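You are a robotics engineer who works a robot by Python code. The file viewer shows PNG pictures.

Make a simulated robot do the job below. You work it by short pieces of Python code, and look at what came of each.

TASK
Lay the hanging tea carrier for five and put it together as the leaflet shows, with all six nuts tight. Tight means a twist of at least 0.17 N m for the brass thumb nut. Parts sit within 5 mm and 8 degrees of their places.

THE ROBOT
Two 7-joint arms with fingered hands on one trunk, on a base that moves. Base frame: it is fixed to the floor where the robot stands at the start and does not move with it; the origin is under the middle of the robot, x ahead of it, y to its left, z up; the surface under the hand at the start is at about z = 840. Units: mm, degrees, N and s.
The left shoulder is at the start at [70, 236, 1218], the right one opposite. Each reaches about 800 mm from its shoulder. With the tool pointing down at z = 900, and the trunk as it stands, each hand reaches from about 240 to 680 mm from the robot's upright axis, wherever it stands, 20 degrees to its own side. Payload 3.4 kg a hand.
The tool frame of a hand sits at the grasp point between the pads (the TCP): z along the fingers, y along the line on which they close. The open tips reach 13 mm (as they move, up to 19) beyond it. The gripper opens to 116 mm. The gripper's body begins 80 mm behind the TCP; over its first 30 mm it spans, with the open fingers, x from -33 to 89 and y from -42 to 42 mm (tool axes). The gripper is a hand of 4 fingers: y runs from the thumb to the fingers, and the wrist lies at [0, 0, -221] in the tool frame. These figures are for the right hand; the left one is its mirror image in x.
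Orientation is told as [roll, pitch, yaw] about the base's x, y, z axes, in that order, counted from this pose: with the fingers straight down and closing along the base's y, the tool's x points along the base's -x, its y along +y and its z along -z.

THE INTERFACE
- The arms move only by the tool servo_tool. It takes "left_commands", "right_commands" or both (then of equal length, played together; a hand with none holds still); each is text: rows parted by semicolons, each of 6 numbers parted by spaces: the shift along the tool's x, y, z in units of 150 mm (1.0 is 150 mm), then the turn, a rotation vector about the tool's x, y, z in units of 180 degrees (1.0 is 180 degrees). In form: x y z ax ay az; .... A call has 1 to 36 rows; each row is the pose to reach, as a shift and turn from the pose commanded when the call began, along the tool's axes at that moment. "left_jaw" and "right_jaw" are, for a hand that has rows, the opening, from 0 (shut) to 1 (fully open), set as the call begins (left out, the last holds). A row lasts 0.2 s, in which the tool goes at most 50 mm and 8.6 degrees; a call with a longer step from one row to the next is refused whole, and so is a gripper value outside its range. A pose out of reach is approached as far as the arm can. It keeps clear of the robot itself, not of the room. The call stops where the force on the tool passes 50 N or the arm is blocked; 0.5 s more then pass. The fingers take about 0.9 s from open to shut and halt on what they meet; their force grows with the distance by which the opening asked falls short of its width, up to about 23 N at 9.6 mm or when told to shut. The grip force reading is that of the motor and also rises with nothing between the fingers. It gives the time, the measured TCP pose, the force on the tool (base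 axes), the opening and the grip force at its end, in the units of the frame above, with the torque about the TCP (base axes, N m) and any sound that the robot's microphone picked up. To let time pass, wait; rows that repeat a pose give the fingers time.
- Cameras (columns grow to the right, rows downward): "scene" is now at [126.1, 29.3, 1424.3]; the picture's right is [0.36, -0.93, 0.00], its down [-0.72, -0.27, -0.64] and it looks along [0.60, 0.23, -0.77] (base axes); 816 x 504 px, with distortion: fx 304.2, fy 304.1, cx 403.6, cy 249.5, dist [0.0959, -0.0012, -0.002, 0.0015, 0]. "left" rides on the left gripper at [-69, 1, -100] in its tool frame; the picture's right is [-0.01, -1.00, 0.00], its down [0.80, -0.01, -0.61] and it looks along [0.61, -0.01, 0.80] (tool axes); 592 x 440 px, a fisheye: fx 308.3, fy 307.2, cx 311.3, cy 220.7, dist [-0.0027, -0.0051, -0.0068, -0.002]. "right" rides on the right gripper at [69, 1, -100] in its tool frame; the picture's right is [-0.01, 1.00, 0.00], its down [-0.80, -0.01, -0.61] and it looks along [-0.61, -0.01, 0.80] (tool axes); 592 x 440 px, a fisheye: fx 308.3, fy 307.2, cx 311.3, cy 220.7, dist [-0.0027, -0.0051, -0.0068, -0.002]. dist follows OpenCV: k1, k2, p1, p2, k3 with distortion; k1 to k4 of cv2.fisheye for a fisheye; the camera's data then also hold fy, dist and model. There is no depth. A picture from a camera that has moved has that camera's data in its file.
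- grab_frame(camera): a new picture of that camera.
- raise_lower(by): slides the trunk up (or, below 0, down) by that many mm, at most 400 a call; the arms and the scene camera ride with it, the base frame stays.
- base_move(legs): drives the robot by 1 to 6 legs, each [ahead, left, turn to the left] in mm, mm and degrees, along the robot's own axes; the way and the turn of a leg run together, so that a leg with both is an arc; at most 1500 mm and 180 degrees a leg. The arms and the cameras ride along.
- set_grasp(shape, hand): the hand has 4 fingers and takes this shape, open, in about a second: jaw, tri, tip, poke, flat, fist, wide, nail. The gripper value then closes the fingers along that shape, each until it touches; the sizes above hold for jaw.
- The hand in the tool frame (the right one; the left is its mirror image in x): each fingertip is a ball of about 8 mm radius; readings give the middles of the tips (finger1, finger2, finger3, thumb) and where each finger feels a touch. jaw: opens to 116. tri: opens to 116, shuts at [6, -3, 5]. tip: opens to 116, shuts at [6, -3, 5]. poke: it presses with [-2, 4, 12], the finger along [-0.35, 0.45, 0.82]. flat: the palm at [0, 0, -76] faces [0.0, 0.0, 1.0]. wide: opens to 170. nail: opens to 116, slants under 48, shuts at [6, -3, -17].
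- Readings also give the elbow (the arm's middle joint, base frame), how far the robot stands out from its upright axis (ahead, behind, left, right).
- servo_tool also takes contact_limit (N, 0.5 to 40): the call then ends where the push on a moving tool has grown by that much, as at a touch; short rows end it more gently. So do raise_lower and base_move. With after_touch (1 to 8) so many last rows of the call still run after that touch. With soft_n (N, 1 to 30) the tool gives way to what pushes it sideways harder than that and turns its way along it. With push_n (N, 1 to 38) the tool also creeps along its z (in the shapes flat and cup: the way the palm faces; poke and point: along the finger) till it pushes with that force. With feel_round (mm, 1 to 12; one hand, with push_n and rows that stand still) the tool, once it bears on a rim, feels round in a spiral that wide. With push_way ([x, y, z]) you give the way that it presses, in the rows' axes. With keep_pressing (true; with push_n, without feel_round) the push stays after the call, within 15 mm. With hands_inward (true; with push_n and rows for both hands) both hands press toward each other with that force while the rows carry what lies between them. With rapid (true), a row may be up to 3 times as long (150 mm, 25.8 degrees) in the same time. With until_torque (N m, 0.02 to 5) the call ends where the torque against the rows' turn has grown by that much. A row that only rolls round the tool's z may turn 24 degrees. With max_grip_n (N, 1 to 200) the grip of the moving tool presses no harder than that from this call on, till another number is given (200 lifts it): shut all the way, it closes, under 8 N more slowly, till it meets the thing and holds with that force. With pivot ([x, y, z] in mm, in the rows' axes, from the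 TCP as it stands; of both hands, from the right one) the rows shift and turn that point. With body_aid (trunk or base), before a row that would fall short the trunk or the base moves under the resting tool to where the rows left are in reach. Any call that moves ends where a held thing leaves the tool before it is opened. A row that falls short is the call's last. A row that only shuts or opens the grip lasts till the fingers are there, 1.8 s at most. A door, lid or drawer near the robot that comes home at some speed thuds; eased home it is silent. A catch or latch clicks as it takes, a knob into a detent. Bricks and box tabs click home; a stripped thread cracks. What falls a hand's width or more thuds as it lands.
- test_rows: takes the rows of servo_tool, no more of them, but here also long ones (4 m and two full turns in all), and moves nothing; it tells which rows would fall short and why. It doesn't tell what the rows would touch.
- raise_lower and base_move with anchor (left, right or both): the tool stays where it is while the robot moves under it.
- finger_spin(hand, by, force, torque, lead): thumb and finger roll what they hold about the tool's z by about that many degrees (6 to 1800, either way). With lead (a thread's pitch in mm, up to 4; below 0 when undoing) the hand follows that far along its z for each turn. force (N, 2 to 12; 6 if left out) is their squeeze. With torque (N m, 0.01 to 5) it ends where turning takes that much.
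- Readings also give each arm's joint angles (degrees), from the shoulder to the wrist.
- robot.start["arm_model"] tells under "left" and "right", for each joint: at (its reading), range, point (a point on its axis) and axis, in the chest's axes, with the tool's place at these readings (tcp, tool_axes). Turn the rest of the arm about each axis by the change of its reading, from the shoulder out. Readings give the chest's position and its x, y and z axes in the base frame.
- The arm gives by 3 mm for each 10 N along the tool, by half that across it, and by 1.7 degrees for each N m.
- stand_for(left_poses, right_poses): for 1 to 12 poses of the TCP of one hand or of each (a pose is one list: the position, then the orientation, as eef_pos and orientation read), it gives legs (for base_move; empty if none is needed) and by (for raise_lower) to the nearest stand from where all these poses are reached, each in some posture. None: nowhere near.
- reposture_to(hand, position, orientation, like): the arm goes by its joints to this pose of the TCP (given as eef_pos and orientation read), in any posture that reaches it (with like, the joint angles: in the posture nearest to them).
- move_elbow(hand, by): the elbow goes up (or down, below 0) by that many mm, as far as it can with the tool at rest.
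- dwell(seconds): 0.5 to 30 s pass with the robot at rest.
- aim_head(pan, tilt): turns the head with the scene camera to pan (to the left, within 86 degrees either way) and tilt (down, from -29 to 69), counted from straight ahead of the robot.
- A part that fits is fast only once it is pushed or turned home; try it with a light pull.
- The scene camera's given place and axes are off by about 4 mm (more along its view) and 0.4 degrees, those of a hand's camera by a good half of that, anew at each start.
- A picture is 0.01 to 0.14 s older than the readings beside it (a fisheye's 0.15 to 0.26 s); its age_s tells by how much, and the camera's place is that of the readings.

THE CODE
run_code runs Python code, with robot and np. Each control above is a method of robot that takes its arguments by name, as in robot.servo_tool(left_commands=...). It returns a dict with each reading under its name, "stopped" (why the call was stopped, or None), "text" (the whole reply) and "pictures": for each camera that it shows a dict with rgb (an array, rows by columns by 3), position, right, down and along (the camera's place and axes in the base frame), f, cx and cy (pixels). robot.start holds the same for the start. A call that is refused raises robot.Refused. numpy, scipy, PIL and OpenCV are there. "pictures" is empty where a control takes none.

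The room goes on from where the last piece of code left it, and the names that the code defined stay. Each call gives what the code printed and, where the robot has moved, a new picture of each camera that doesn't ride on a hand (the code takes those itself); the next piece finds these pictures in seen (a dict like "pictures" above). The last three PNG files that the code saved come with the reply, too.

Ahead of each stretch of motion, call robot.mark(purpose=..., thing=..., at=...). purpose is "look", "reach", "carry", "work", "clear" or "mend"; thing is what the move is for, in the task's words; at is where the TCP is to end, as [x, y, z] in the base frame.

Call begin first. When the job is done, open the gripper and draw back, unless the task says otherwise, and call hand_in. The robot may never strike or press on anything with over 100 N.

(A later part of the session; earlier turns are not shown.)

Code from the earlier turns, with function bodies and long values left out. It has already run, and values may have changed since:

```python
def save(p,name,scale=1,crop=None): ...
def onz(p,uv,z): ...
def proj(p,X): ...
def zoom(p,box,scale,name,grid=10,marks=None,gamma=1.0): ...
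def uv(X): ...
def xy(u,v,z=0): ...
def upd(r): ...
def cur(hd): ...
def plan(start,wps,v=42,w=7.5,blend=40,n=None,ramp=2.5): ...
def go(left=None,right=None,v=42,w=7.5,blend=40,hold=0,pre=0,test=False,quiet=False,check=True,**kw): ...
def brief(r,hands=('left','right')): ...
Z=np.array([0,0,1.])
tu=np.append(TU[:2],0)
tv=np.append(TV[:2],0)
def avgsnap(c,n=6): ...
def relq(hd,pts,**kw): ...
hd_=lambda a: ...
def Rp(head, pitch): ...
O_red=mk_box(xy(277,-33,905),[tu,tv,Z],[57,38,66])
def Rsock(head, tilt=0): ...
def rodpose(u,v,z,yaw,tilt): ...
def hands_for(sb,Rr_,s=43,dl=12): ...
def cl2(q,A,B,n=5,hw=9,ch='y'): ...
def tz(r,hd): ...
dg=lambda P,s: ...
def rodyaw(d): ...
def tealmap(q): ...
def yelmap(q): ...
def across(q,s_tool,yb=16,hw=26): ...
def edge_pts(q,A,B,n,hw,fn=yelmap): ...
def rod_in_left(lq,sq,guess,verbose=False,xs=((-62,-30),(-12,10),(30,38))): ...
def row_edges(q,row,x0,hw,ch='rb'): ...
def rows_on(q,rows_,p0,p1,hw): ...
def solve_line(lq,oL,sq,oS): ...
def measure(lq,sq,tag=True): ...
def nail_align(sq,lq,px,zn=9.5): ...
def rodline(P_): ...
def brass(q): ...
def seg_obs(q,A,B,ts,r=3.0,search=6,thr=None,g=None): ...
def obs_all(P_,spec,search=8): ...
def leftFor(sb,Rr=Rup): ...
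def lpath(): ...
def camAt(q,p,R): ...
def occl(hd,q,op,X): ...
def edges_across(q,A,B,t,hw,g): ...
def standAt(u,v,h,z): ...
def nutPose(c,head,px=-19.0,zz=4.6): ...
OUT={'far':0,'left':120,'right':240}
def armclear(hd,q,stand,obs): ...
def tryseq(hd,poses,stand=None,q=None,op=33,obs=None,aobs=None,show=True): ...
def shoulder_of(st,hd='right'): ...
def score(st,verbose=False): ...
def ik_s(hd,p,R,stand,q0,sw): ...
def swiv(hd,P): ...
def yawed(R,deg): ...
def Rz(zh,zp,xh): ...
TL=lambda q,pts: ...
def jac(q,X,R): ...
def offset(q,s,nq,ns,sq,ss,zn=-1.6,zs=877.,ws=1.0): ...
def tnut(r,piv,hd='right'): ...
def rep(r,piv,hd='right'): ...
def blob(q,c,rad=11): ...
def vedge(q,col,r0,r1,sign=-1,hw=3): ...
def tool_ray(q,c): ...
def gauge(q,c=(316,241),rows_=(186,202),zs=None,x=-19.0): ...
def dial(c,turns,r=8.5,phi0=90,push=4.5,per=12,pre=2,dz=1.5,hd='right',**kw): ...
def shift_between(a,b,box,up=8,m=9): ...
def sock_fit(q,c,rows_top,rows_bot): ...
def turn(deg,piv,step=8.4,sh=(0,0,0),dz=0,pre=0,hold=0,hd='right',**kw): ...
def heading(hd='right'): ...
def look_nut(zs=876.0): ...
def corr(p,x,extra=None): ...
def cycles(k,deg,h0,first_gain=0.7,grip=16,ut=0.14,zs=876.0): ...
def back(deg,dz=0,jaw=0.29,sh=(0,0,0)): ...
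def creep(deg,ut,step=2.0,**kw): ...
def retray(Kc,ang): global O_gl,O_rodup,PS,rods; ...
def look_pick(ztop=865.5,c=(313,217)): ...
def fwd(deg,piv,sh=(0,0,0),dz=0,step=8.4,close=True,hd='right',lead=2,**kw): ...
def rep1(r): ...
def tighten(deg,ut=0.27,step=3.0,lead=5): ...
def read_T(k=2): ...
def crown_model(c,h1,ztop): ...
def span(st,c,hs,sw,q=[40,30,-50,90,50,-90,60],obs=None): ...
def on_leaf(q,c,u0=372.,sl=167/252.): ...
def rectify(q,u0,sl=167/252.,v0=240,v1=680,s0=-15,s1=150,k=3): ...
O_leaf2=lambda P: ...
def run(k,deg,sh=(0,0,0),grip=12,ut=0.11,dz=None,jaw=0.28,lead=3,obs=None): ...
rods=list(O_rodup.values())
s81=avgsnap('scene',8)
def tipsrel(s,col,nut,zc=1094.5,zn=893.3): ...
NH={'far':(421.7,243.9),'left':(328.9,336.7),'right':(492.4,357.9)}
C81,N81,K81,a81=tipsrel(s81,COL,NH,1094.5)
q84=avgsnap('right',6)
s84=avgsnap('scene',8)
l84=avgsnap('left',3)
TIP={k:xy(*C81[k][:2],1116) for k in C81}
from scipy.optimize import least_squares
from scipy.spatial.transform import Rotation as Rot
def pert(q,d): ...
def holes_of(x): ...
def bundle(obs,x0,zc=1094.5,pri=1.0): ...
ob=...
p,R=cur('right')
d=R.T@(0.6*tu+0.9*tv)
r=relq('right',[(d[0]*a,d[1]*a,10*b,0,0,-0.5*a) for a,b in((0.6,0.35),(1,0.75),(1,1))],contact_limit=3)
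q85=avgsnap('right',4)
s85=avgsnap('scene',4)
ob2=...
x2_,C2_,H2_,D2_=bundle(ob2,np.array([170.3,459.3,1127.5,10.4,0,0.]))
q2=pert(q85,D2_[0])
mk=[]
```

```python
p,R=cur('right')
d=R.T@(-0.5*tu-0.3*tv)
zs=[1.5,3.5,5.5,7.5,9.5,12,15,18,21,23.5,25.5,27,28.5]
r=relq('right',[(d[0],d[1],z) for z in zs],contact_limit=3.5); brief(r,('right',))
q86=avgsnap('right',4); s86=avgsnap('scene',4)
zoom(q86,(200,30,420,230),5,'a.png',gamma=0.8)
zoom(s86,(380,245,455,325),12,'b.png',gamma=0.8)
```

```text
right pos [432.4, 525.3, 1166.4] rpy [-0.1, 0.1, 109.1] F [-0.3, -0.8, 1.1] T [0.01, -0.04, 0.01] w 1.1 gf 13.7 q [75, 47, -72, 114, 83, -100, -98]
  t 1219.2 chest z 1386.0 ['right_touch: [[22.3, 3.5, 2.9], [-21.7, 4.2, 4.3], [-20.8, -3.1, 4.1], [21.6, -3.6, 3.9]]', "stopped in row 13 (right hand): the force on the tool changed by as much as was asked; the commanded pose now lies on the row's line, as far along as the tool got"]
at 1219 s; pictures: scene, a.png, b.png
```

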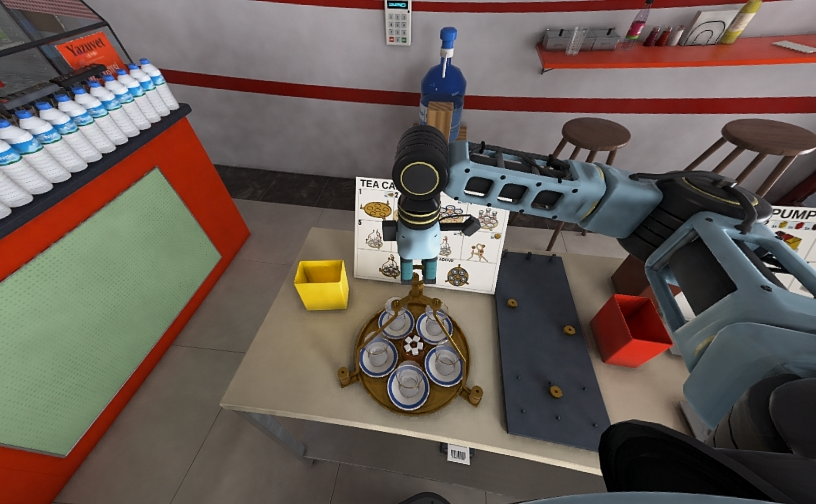

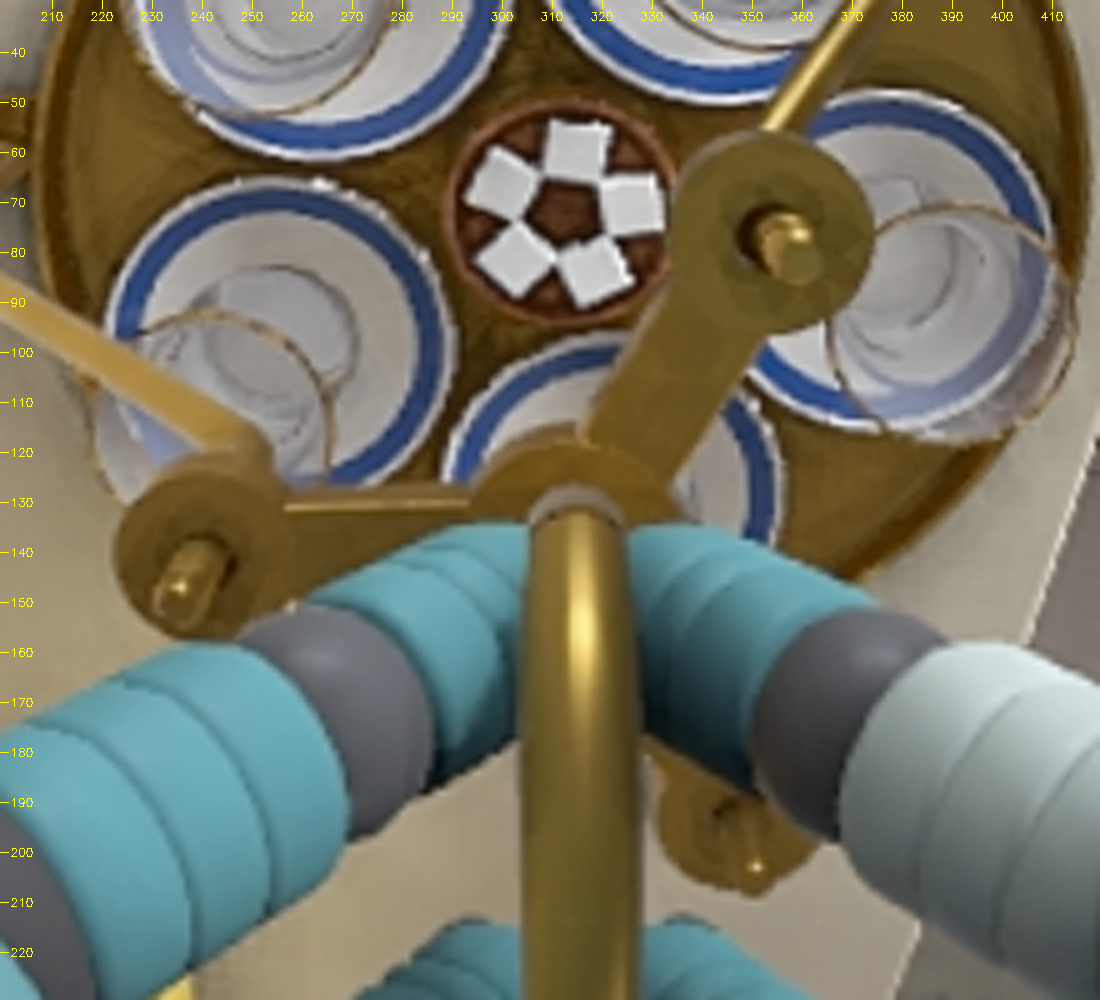

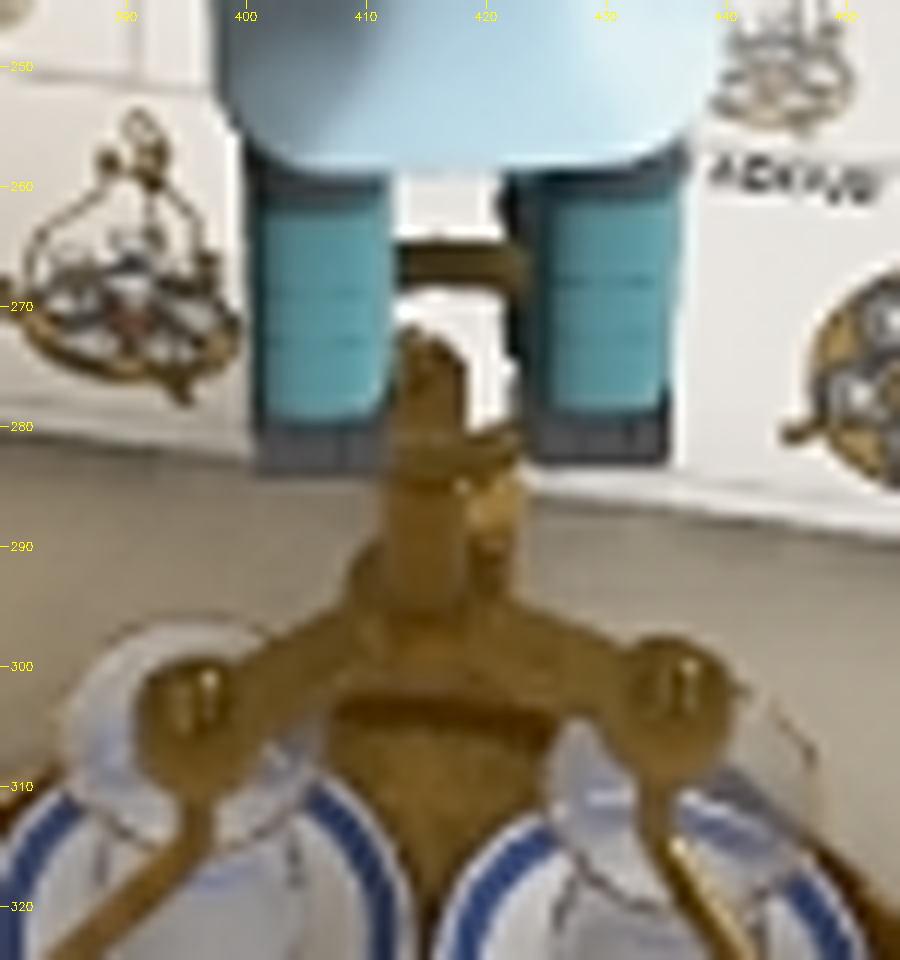

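```python
robot.mark(purpose='work',thing='crown (twist it to straighten the rods)',at=[432.4,525.3,1166.4])
piv=np.array([0.,0.])
a=[0.1,0.2,1.2,2.5,4,5.5,7,8.5,9.7,10.5]
s='; '.join('0 0 0 0 0 %.5f'%(x/180) for x in a)
r=robot.servo_tool(right_commands=s,until_torque=0.55,max_grip_n=200,right_jaw=0.0); upd(r); brief(r,('right',)); print(heading())
q87=avgsnap('right',4); s87=avgsnap('scene',4)
zoom(q87,(200,30,420,230),5,'a.png',gamma=0.8)
zoom(s87,(380,245,455,325),12,'b.png',gamma=0.8)
```

```text
right pos [431.5, 526.3, 1167.4] rpy [0.1, 0.3, 98.5] F [-0.8, -1.0, -0.4] T [0.03, 0.02, 0.1] w 1.2 gf 23.5 q [74, 46, -72, 113, 82, -100, -87]
  t 1221.9 chest z 1386.1 ['right_touch: [[22.6, 1.6, 2.7], [-20.9, 4.1, 5.0], [-20.5, -2.2, 3.7], [21.1, -3.1, 3.8]]']
270.3
at 1222 s; pictures: scene, a.png, b.png
```

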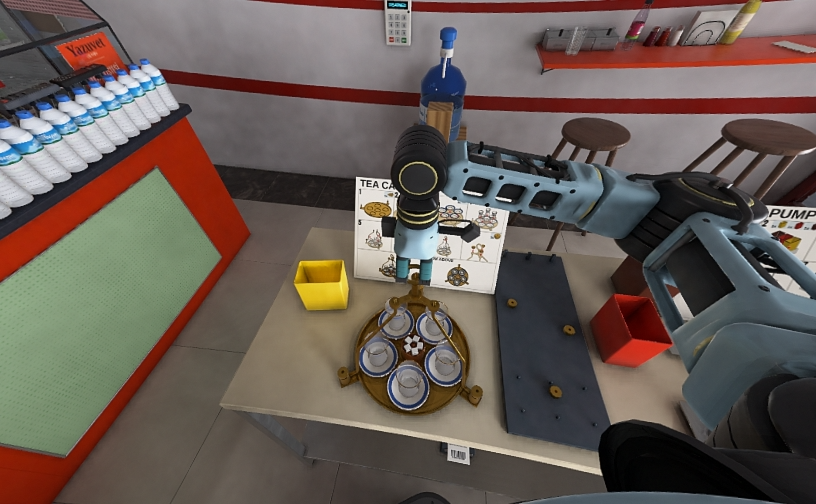

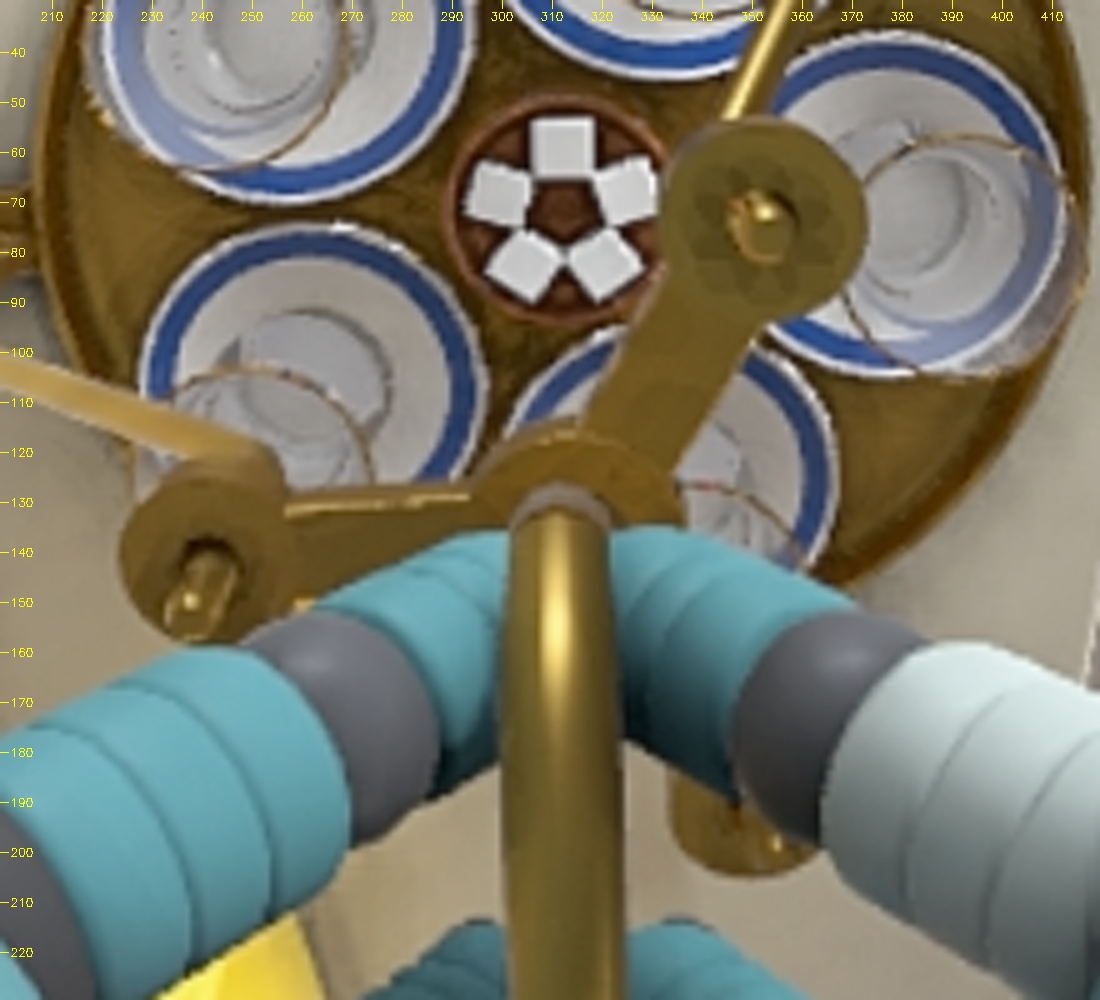

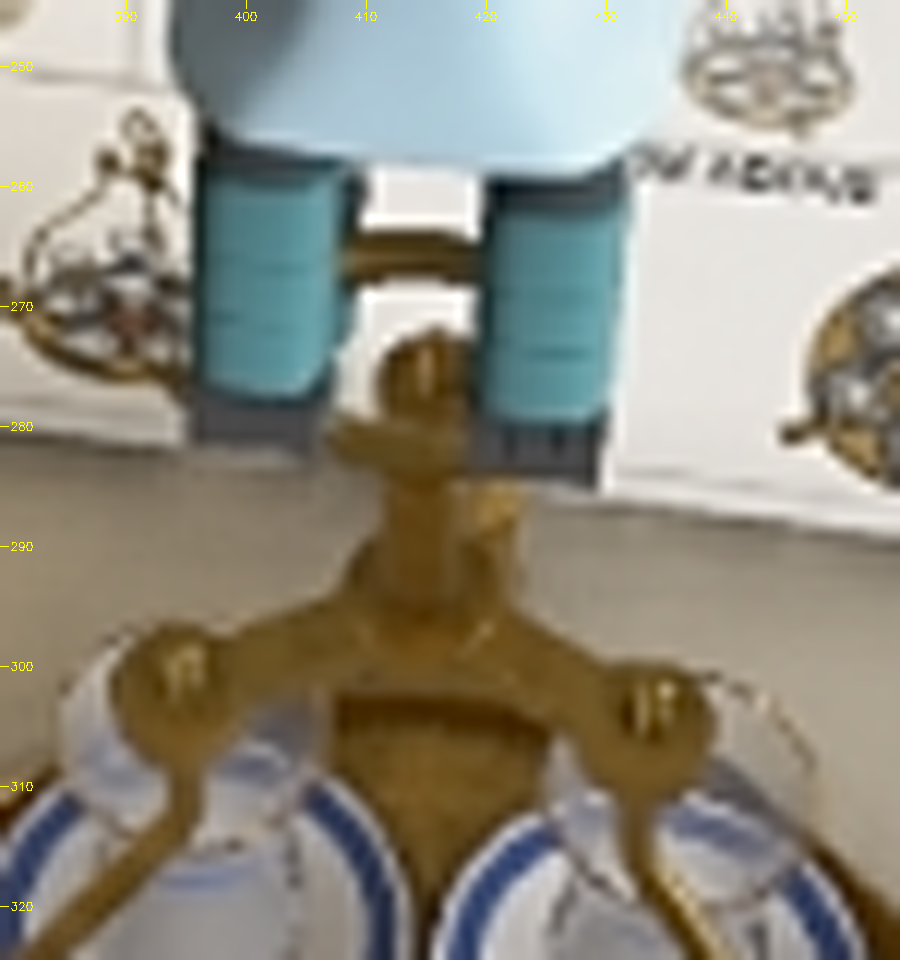

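```python
print(NH, shift_between.__doc__)
zoom(s87,(330,355,370,395),12,'a.png',gamma=0.8,marks=[NH['left']])
zoom(s87,(455,375,495,415),12,'b.png',gamma=0.8,marks=[NH['right']])
print(np.round(s87['position'],1),np.round(s81['position'],1))
```

```text
{'far': (421.7, 243.9), 'left': (328.9, 336.7), 'right': (492.4, 357.9)} None
[ 110.   453.9 1595. ] [ 109.9  452.4 1427.6]
at 1222 s; pictures: a.png, b.png
```

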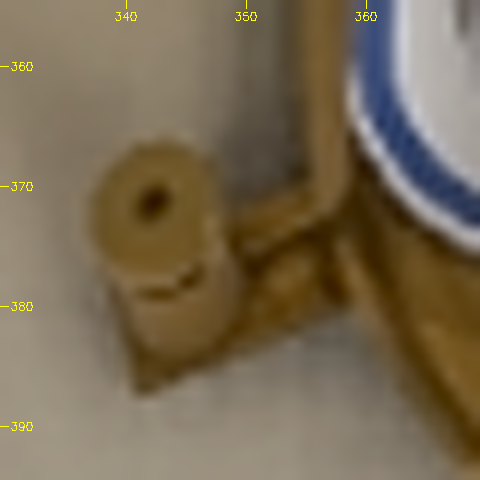

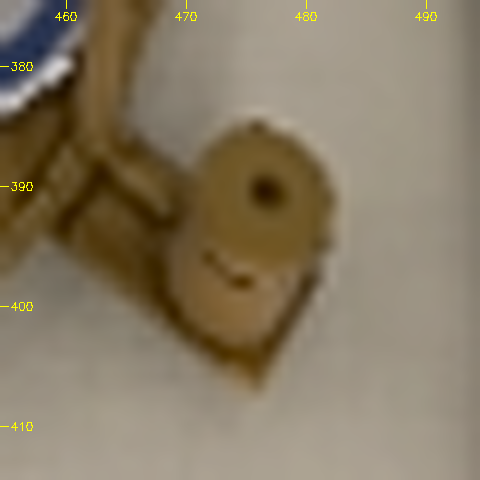

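```python
def crownang(s,boss,nut,zb=1101.0):
    B={k:uv(onz(s,boss[k],zb)) for k in boss}; Np={k:uv(onz(s,nut[k],893.3)) for k in nut}
    d=Np['left']-Np['right']; a0=np.degrees(np.arctan2(d[1],d[0]))-90
    K_=(Np['left']+Np['right'])[:2]/2+86.0*np.array([np.cos(np.radians(a0)),np.sin(np.radians(a0))])
    Kc=np.mean(list(B.values()),0)
    an=[(np.degrees(np.arctan2(*(B[k]-Kc)[1::-1]))-OUT[k]-a0+180)%360-180 for k in B]
    print('tray',np.round(K_,1),'angle %.2f'%a0,'crown centre',np.round(Kc,1),'angles',np.round(an,1),'mean %.1f'%np.mean(an),'r',[round(float(np.linalg.norm(B[k]-Kc)),1) for k in B]); return B
NH2={'left':(342.0,370.9),'right':(476.2,389.9)}
crownang(s86,{'far':(412.8,276.2),'left':(395.8,304.6),'right':(435.0,303.2)},NH2)
B87=crownang(s87,{'far':(415.3,276.0),'left':(394.0,302.2),'right':(433.1,305.3)},NH2)
for nm,box in(('left nut',(335,362,360,390)),('right nut',(460,380,485,408))): print(nm,shift_between(s84,s87,box))
print('left boss',shift_between(s86,s87,(391,299,401,309)),'right boss',shift_between(s86,s87,(430,297,441,308)))
```

```text
tray [171.3 460.7] angle 0.78 crown centre [ 171.5  459.9 1101. ] angles [10.6 10.6  9.8] mean 10.3 r [43.3, 42.6, 43.0]
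tray [171.  460.3] angle 0.77 crown centre [ 171.5  460.3 1101. ] angles [2.9 3.1 1.9] mean 2.7 r [43.6, 42.6, 43.0]
left nut (array([-0.1, -0.1]), 0.99)
right nut (array([ 0. , -0.1]), 0.98)
left boss (array([-1.2, -2.5]), 0.77) right boss (array([-1.9,  1.8]), 0.9)
at 1222 s; pictures: none, as the robot has not moved
```

```python
KC=np.array([171.3,460.3]); A0=0.8
TOP={k:np.array(xy(KC[0],KC[1],0))+42.8*hd_(OUT[k]+A0) for k in OUT}
X_,r_=crown_model(np.array(xy(KC[0],KC[1],0)),A0,1101.0)
m_=X_[:,2]>1103
O_ring=(lambda X,rr:(lambda P:(np.linalg.norm(np.atleast_2d(P)[:,None]-X[None],axis=2)-rr).min(1)))(X_[m_],r_[m_])
O_cr=(lambda X,rr:(lambda P:(np.linalg.norm(np.atleast_2d(P)[:,None]-X[None],axis=2)-rr).min(1)))(X_,r_)
NB=np.array(xy(125.3,132.2,880))
p,R=cur('right'); R0=Rp(267.3,0)
wps=[(p+62*Z,R0),(np.array(xy(150,300,1215)),Rp(235,0)),(np.array(xy(110,140,1020)),Rp(185,0)),nutPose(NB,177)]
pl=plan((p,R0),wps,v=45,w=8); print(len(pl))
q=tryseq('right',pl,op=33,obs=[O_cr]+rods+[O_red,O_leaf2],aobs=[O_cr]+rods+[O_red])
print('strokes left')
for h in (185,180,150,120,87,82):
    q=tryseq('right',[nutPose(TOP['left']+1113*Z,h)],q=q,op=32,obs=[O_ring,O_leaf2],aobs=[O_ring])
```

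```text
18
[ 170.  459. 1176.] [  75   46  -71  113   83 -101  -85] 0.0 hand [10, 46, 44, 48, 470, 317] arm [160, 231, 234, 220, 346] elb [ 155.  160. 1341.]
[ 170.  459. 1201.] [  78   45  -69  112   86 -104  -84] 0.0 hand [16, 71, 69, 72, 481, 330] arm [182, 253, 257, 240, 356] elb [ 157.  163. 1351.]
[ 167.  439. 1225.] [  79   49  -67  115   90 -107  -81] 0.0 hand [30, 94, 96, 93, 474, 344] arm [207, 278, 283, 263, 359] elb [ 155.  147. 1360.]
[ 163.  408. 1225.] [  78   56  -66  120   92 -106  -75] 0.0 hand [38, 102, 107, 93, 446, 345] arm [216, 287, 292, 271, 353] elb [ 144.  116. 1362.]
[ 159.  371. 1221.] [  77   65  -64  126   93 -104  -70] 0.0 hand [55, 121, 126, 91, 412, 346] arm [224, 295, 300, 279, 352] elb [ 125.   78. 1366.]
[ 154.  333. 1218.] [  75   74  -63  131   95 -102  -67] 0.0 hand [81, 145, 150, 102, 380, 348] arm [234, 304, 311, 285, 361] elb [ 100.   41. 1373.]
[ 149.  297. 1205.] [ 74  84 -64 136  95 -98 -65] 0.0 hand [107, 163, 172, 114, 345, 345] arm [239, 308, 317, 284, 379] elb [  66.    7. 1383.]
[ 143.  273. 1182.] [ 71  92 -67 139  93 -92 -61] 0.0 hand [123, 174, 185, 120, 314, 338] arm [235, 303, 312, 274, 396] elb [  39.  -13. 1391.]
[ 137.  249. 1153.] [ 68  99 -72 141  89 -85 -58] 0.0 hand [134, 187, 194, 131, 280, 328] arm [230, 295, 305, 261, 408] elb [  12.  -28. 1400.]
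[ 131.  225. 1123.] [ 65 104 -77 142  85 -78 -55] 0.0 hand [143, 198, 207, 140, 248, 319] arm [229, 291, 302, 252, 392] elb [ -11.  -37. 1409.]
[ 125.  201. 1094.] [ 62 109 -82 142  80 -71 -51] 0.0 hand [155, 213, 224, 151, 218, 310] arm [233, 292, 304, 249, 362] elb [ -28.  -42. 1418.]
[ 119.  176. 1064.] [ 59 111 -88 140  75 -64 -46] 0.0 hand [176, 232, 245, 155, 184, 302] arm [242, 297, 310, 250, 327] elb [ -39.  -44. 1424.]
[ 114.  155. 1036.] [ 57 112 -94 137  71 -58 -41] 0.0 hand [199, 254, 268, 160, 155, 294] arm [253, 305, 317, 254, 295] elb [ -42.  -45. 1427.]
[ 110.  141. 1003.] [ 55 110 -99 133  67 -52 -35] 0.0 hand [219, 272, 287, 157, 133, 281] arm [257, 306, 319, 253, 263] elb [ -33.  -43. 1420.]
[108. 137. 961.] [  53  104 -104  127   61  -46  -29] 0.0 hand [235, 283, 298, 150, 116, 261] arm [246, 300, 313, 245, 228] elb [ -10.  -37. 1403.]
[107. 135. 919.] [  50   96 -108  120   56  -41  -22] 0.0 hand [237, 293, 306, 143, 113, 240] arm [239, 295, 308, 220, 196] elb [  14.  -27. 1381.]
[107. 134. 893.] [  49   92 -110  115   54  -37  -17] 0.0 hand [236, 292, 305, 130, 113, 227] arm [238, 294, 307, 206, 178] elb [  27.  -19. 1366.]
[106. 133. 885.] [  48   90 -110  114   53  -36  -16] 0.0 hand [236, 292, 305, 126, 113, 223] arm [238, 294, 307, 202, 173] elb [  31.  -16. 1361.]
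strokes left
[ 130.  495. 1118.] [ 84  39 -92 112  83 -87   7] 0.0 hand [3, 323] arm [112] elb [ 163.  193. 1361.]
[ 130.  497. 1118.] [ 84  39 -92 112  83 -87  12] 0.0 hand [5, 325] arm [113] elb [ 163.  195. 1360.]
[ 133.  507. 1118.] [ 83  37 -91 110  83 -87  41] 0.0 hand [11, 315] arm [112] elb [ 163.  204. 1357.]
[ 140.  514. 1118.] [ 82  36 -90 107  83 -88  70] 0.0 hand [10, 307] arm [111] elb [ 163.  210. 1354.]
[ 150.  516. 1118.] [ 81  35 -88 105  82 -89 101] 0.0 hand [4, 303] arm [109] elb [ 163.  212. 1350.]
[ 152.  516. 1118.] [ 81  36 -88 105  82 -89 105] 0.0 hand [2, 300] arm [109] elb [ 163.  212. 1350.]
at 1222 s; pictures: none, as the robot has not moved
```

```python
s='; '.join('0 0 0 0 0 %.5f'%(x/180) for x in (1.2,2.4,3.0))
r=robot.servo_tool(right_commands=s,until_torque=0.4); upd(r); brief(r,('right',))
if not r['stopped']:
    p,R=cur('right')
    robot.mark(purpose='reach',thing='first top nut on the board',at=[float(x) for x in nutPose(NB,177)[0]])
    wps=[(p+62*Z,R),(np.array(xy(150,300,1215)),Rp(235,0)),(np.array(xy(110,140,1020)),Rp(185,0)),nutPose(NB,177)]
    r=go(right=wps,v=45,w=8,pre=2,right_jaw=0.29)
    q88,n_=look_pick(865.3,c=(313,205))
    s88=avgsnap('scene',4)
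    zoom(s88,(380,225,455,325),9,'a.png',gamma=0.8)
```

```text
right pos [433.6, 527.5, 1167.2] rpy [0.1, 0.2, 95.7] F [-0.6, 0.2, -1.7] T [-0.03, -0.02, 0.08] w 1.1 gf 22.7 q [74, 46, -72, 113, 83, -100, -85]
  t 1223.1 chest z 1386.1 ['right_touch: [[21.4, 1.7, 3.1], [-20.0, 4.0, 4.1], [-20.8, -1.4, 3.8], [20.8, -3.0, 3.4]]']
right pos [418.0, 194.5, 882.8] rpy [0.3, -0.1, 5.6] F [0.0, -0.5, -0.1] T [-0.03, 0.03, -0.01] w 35.7 gf 0.0 q [46, 90, -108, 113, 53, -35, -16]
  t 1228.7 chest z 1386.0 []
[317.7 209.2] nut [-16.1   2.8  17.5] [125.2 135.1 865.3]
at 1229 s; pictures: scene, b.png, a.png
```

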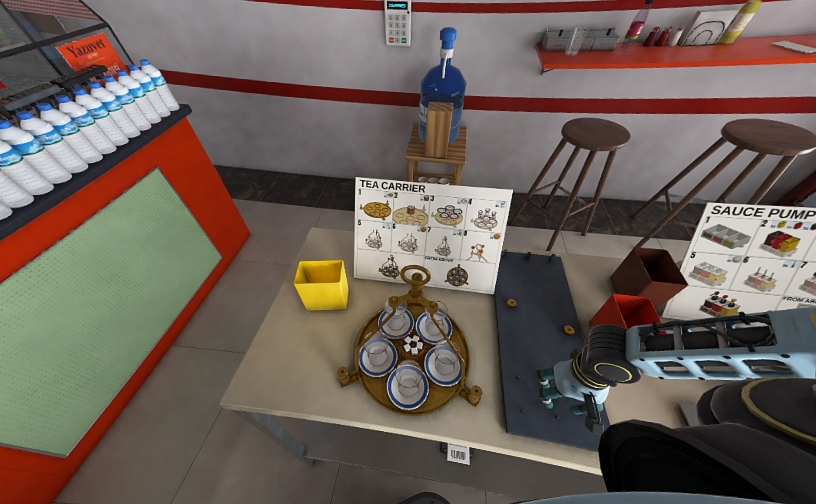

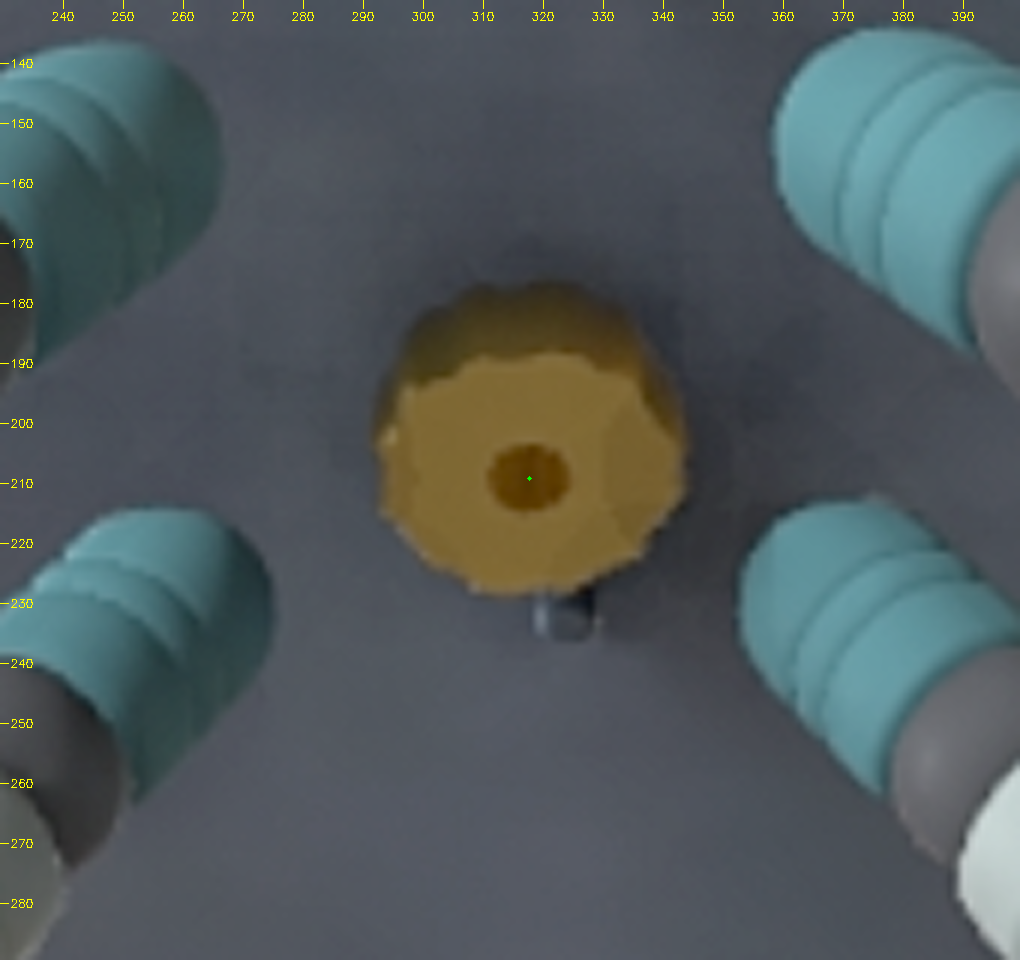

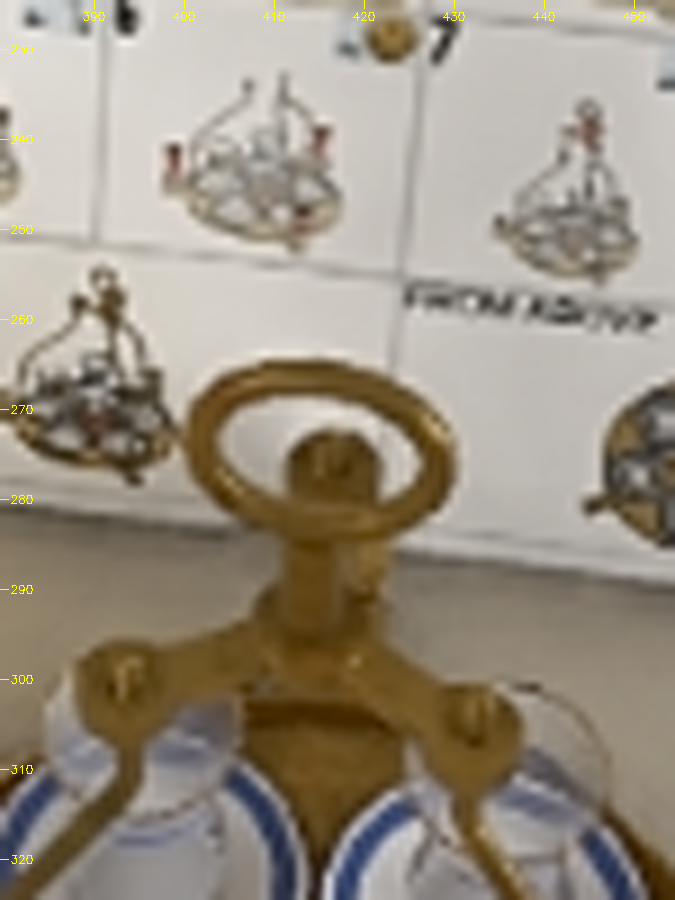

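```python
B88=crownang(s88,{'far':(416.2,276.3),'left':(393.0,300.9),'right':(431.6,306.0)},NH2)
dx,dy=n_[0]+19.1,n_[1]-1.0; dz=n_[2]+0.8
r=relq('right',[(dx*a,dy*a,dz*b) for a,b in((0.6,0.2),(1,0.45),(1,0.7),(1,0.9),(1,1))],contact_limit=3); brief(r,('right',))
q89,n_=look_pick(865.3,c=(314,240))
```

```text
tray [171.1 459.5] angle 0.76 crown centre [ 171.9  460.3 1101. ] angles [-0.9 -0.7 -1.4] mean -1.0 r [43.0, 42.5, 42.6]
right pos [413.7, 196.0, 864.1] rpy [0.2, -0.1, 5.1] F [0.3, -0.2, 0.1] T [0.01, 0.01, -0.03] w 35.7 gf 0.1 q [44, 86, -109, 110, 50, -33, -12]
  t 1230.8 chest z 1386.0 []
[316.8 242.7] nut [-20.7   2.1  -1.2] [125.7 135.9 865.3]
at 1231 s; pictures: scene, b.png
```

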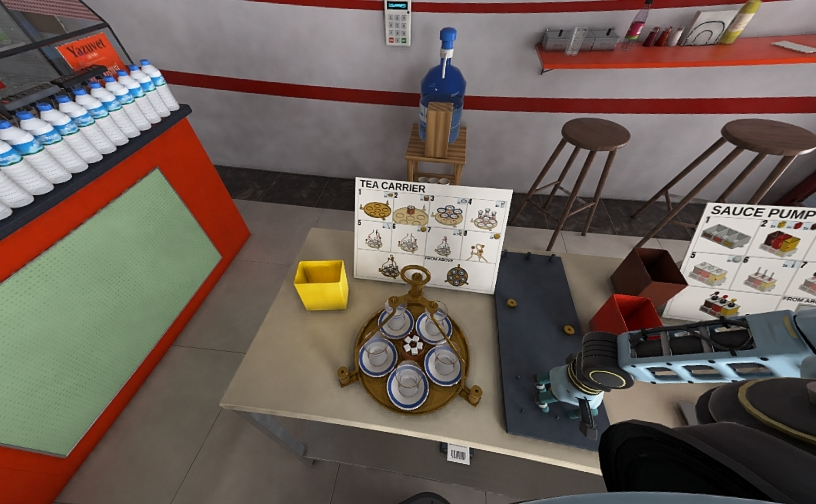

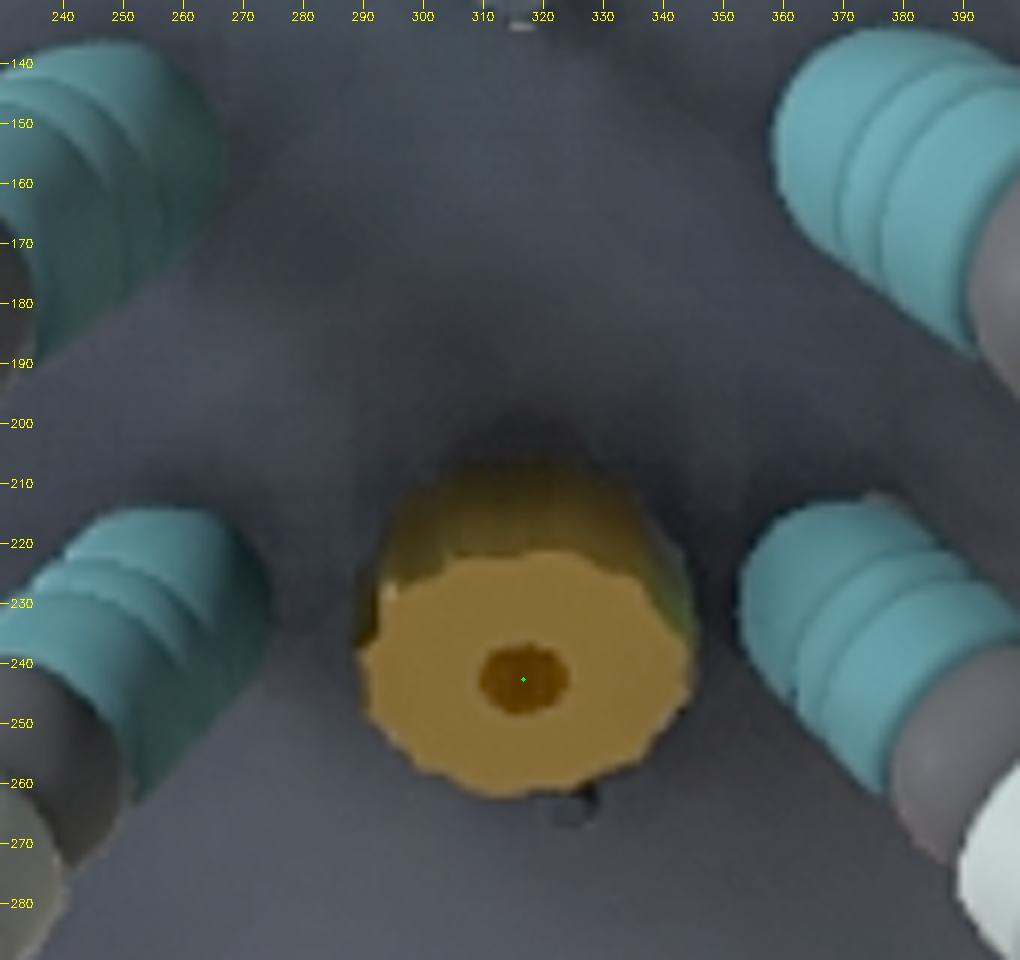

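```python
r=relq('right',[(-1.3,1.0,0)]*8,right_jaw=0,max_grip_n=8); brief(r,('right',))
q90,n_=look_pick(865.3,c=(314,240))
TOP={k:uv3 for k,uv3 in ((k,np.array(xy(B88[k][0],B88[k][1],0))) for k in B88)}
p,R=cur('right')
wpsL=[(p+70*Z,R),nutPose(xy(110,200,1080),177),nutPose(xy(115,380,1190),177),nutPose(xy(130,480,1175),177),nutPose(TOP['left']+1146*Z,177)]
pl=plan((p,R),wpsL,v=42,w=8); print(len(pl))
q=tryseq('right',pl[2:],op=25,obs=[O_cr]+rods+[O_red],aobs=[O_cr]+rods+[O_red])
```

```text
right pos [414.6, 197.3, 863.9] rpy [0.2, -0.1, 5.1] F [-0.2, -0.1, -0.8] T [0.01, -0.02, 0.04] w 5.1 gf 8.1 q [44, 86, -109, 110, 51, -34, -12]
  t 1233.2 chest z 1386.0 ['right_touch: [-, [-18.8, 10.5, 3.3], [-18.3, -13.3, 3.6], -]', 'stopped in row 8 (right hand): the held thing left the tool; the commanded pose is now the measured one']
[311.9 241.2] nut [-19.6  -0.   -1.4] [125.5 135.  865.3]
17
[105. 140. 935.] [  48   98 -103  124   57  -43  -19] 0.0 hand [236, 290, 304, 146, 120] arm [238, 294, 306, 227, 211] elb [   8.  -32. 1389.]
[102. 153. 972.] [  50  103 -100  131   60  -48  -20] 0.0 hand [221, 271, 285, 139, 136] arm [236, 291, 302, 235, 246] elb [  -8.  -38. 1405.]
[  99.  168. 1008.] [ 52 107 -95 137  63 -54 -20] 0.0 hand [197, 252, 264, 138, 162] arm [237, 288, 297, 233, 283] elb [ -21.  -42. 1416.]
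[  95.  184. 1044.] [ 55 110 -91 143  68 -61 -20] 0.0 hand [177, 235, 245, 145, 192] arm [234, 290, 297, 237, 321] elb [ -32.  -44. 1424.]
[  92.  204. 1078.] [ 48 109 -76 144  78 -65 -20] 10.0 hand [158, 218, 227, 146, 224] arm [226, 286, 294, 238, 352] elb [ -20.  -39. 1432.]
[  92.  233. 1104.] [ 36 104 -56 144  85 -71 -15] 15.8 hand [136, 196, 202, 135, 258] arm [211, 274, 281, 231, 386] elb [   7.  -28. 1431.]
[  93.  267. 1125.] [ 28  95 -39 144  86 -81  -7] 14.8 hand [114, 172, 173, 110, 295] arm [197, 264, 269, 226, 399] elb [  35.  -17. 1401.]
[  94.  300. 1145.] [ 30  81 -34 144  84 -95   0] 9.0 hand [94, 152, 149, 93, 331] arm [193, 265, 265, 230, 347] elb [  61.    5. 1346.]
[  95.  334. 1166.] [  38   69  -36  144   83 -105    7] 0.0 hand [73, 139, 131, 77, 369] arm [199, 273, 268, 242, 306] elb [  86.   39. 1310.]
[  96.  369. 1184.] [  47   57  -41  139   83 -113   12] 0.0 hand [60, 125, 112, 68, 406] arm [200, 275, 269, 243, 284] elb [ 113.   88. 1288.]
[ 100.  408. 1190.] [  55   48  -48  133   82 -115   15] 0.0 hand [42, 108, 85, 65, 440] arm [187, 261, 257, 228, 291] elb [ 132.  131. 1287.]
[ 106.  446. 1185.] [  58   41  -53  126   78 -115   16] 0.0 hand [33, 94, 59, 59, 467] arm [165, 239, 236, 207, 301] elb [ 141.  170. 1283.]
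[ 116.  482. 1173.] [  60   34  -57  118   74 -113   14] 0.0 hand [25, 81, 41, 57, 489] arm [141, 215, 213, 186, 314] elb [ 143.  201. 1280.]
[ 128.  495. 1156.] [  60   33  -59  113   71 -111   11] 0.0 hand [13, 63, 28, 52, 491] arm [125, 200, 197, 174, 314] elb [ 142.  207. 1277.]
[ 132.  498. 1151.] [  60   33  -60  112   70 -110   10] 0.0 hand [7, 57, 21, 52, 491] arm [120, 195, 192, 170, 314] elb [ 142.  209. 1276.]
at 1233 s; pictures: scene, b.png
```

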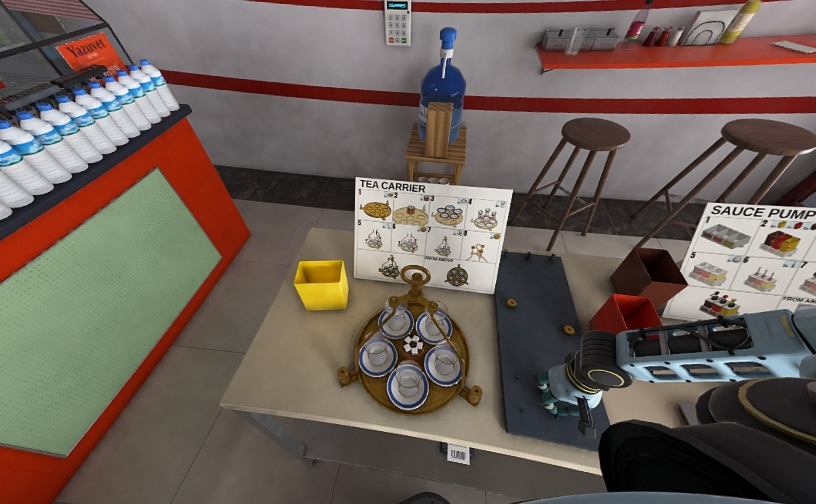

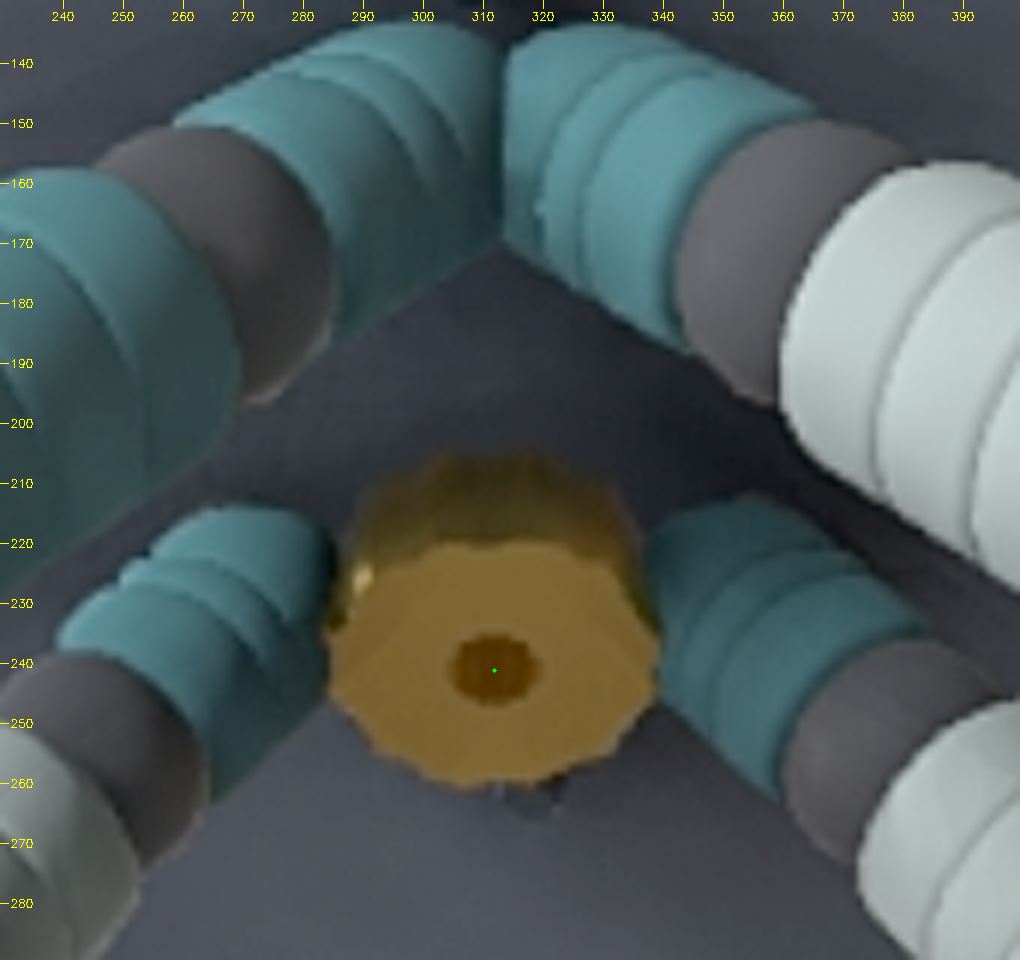

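```python
p,R=cur('right'); RL=Rp(175,0)
wpsL=[(p+50*Z,R),(np.array(xy(150,175,1040)),RL),(np.array(xy(160,290,1170)),RL),(np.array(xy(115,410,1190)),RL),(np.array(xy(112,490,1175)),RL),nutPose(TOP['left']+1144*Z,175)]
pl=plan((p,R),wpsL,v=40,w=8); print(len(pl))
q=tryseq('right',pl[2:],op=25,obs=[O_cr]+rods+[O_red],aobs=[O_cr]+rods+[O_red])
go(right=wpsL,v=40,w=8,test=True);
```

```text
18
[113. 142. 931.] [  48   97 -103  122   58  -43  -20] 0.0 hand [232, 287, 301, 143, 116] arm [234, 289, 303, 223, 206] elb [  13.  -30. 1385.]
[124. 152. 966.] [ 51 101 -99 126  63 -49 -23] 0.0 hand [220, 267, 286, 136, 121] arm [232, 283, 299, 230, 233] elb [   2.  -34. 1396.]
[ 136.  163. 1001.] [ 54 103 -94 129  69 -55 -25] 0.0 hand [202, 249, 268, 137, 135] arm [233, 279, 296, 230, 263] elb [  -6.  -37. 1403.]
[ 147.  177. 1035.] [ 57 104 -90 132  74 -62 -25] 0.0 hand [180, 228, 249, 144, 160] arm [227, 277, 295, 232, 295] elb [  -9.  -38. 1406.]
[ 152.  198. 1066.] [ 60 103 -85 134  78 -69 -23] 0.0 hand [157, 206, 227, 144, 191] arm [219, 273, 291, 231, 331] elb [  -4.  -37. 1404.]
[ 154.  223. 1094.] [ 64 100 -81 135  81 -75 -19] 0.0 hand [136, 184, 205, 136, 226] arm [211, 269, 286, 231, 364] elb [   8.  -32. 1397.]
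[ 156.  248. 1123.] [ 67  95 -77 136  84 -82 -15] 0.0 hand [122, 166, 186, 118, 261] arm [208, 270, 285, 236, 385] elb [  25.  -23. 1390.]
[ 158.  274. 1151.] [ 70  90 -73 135  88 -88 -11] 0.0 hand [106, 151, 170, 108, 297] arm [209, 274, 287, 246, 387] elb [  47.   -9. 1383.]
[ 153.  306. 1170.] [ 73  82 -72 134  90 -93  -5] 0.0 hand [82, 136, 152, 94, 335] arm [206, 274, 283, 249, 370] elb [  74.   12. 1376.]
[ 141.  341. 1179.] [ 75  74 -71 134  90 -96   3] 0.0 hand [56, 117, 128, 71, 370] arm [196, 268, 272, 246, 356] elb [ 101.   41. 1368.]
[ 128.  376. 1184.] [ 77  65 -72 132  90 -98  10] 0.0 hand [35, 100, 103, 56, 405] arm [190, 265, 263, 245, 348] elb [ 125.   75. 1362.]
[ 118.  413. 1187.] [  78   56  -73  129   89 -100   15] 0.0 hand [23, 91, 77, 56, 438] arm [185, 261, 254, 242, 348] elb [ 143.  114. 1357.]
[ 113.  451. 1182.] [  79   47  -75  124   87 -100   19] 0.0 hand [24, 86, 54, 54, 468] arm [175, 251, 243, 231, 354] elb [ 156.  153. 1353.]
[ 116.  486. 1171.] [ 78  40 -77 117  85 -99  19] 0.0 hand [26, 80, 40, 58, 492] arm [157, 233, 225, 215, 362] elb [ 161.  188. 1347.]
[ 127.  497. 1155.] [ 77  38 -78 113  82 -97  17] 0.0 hand [14, 63, 25, 53, 492] arm [141, 216, 209, 201, 360] elb [ 161.  196. 1341.]
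[ 132.  499. 1149.] [ 77  38 -79 112  82 -97  16] 0.0 hand [9, 57, 20, 51, 490] arm [135, 210, 203, 196, 359] elb [ 160.  197. 1339.]
18 rows: every row is in reach
right fingertips at the last pose, as now bent (base frame): [[369.0, 564.0, 1145.0], [407.0, 576.0, 1145.0], [409.0, 542.0, 1145.0], [370.0, 552.0, 1145.0]]
at 1233 s; pictures: scene
```

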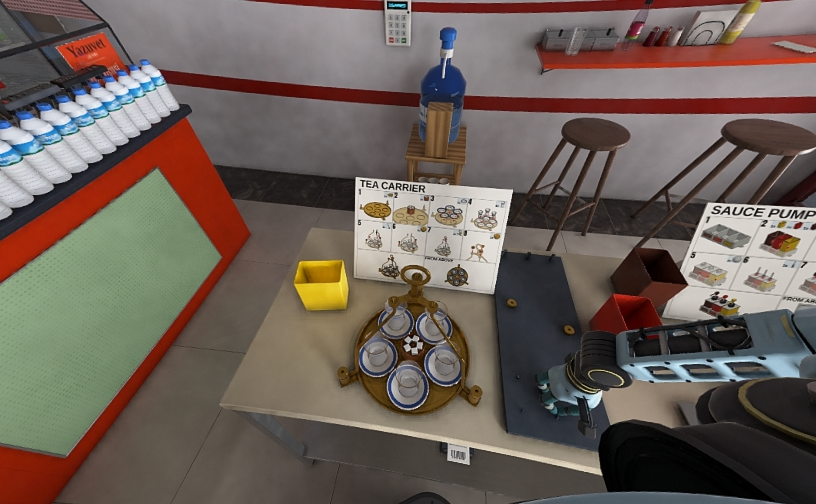

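```python
robot.mark(purpose='carry',thing='first top nut onto the left rod top',at=[float(x) for x in nutPose(TOP['left']+1116*Z,175)[0]])
r=go(right=wpsL,v=40,w=8)
q91=avgsnap('right',4); s91=avgsnap('scene',4)
zoom(q91,(240,130,390,280),7,'a.png',gamma=0.8)
zoom(s91,(365,255,445,325),12,'b.png',gamma=0.8)
```

```text
right pos [386.8, 557.1, 1148.6] rpy [-0.1, 0.1, 3.0] F [-0.6, 0.1, -0.2] T [-0.01, 0.01, -0.02] w 5.0 gf 8.6 q [76, 39, -78, 114, 82, -97, 16]
  t 1238.0 chest z 1384.1 ['right_touch: [-, [-18.9, 10.4, 4.2], [-18.4, -13.7, 3.5], -]']
at 1238 s; pictures: scene, a.png, b.png
```

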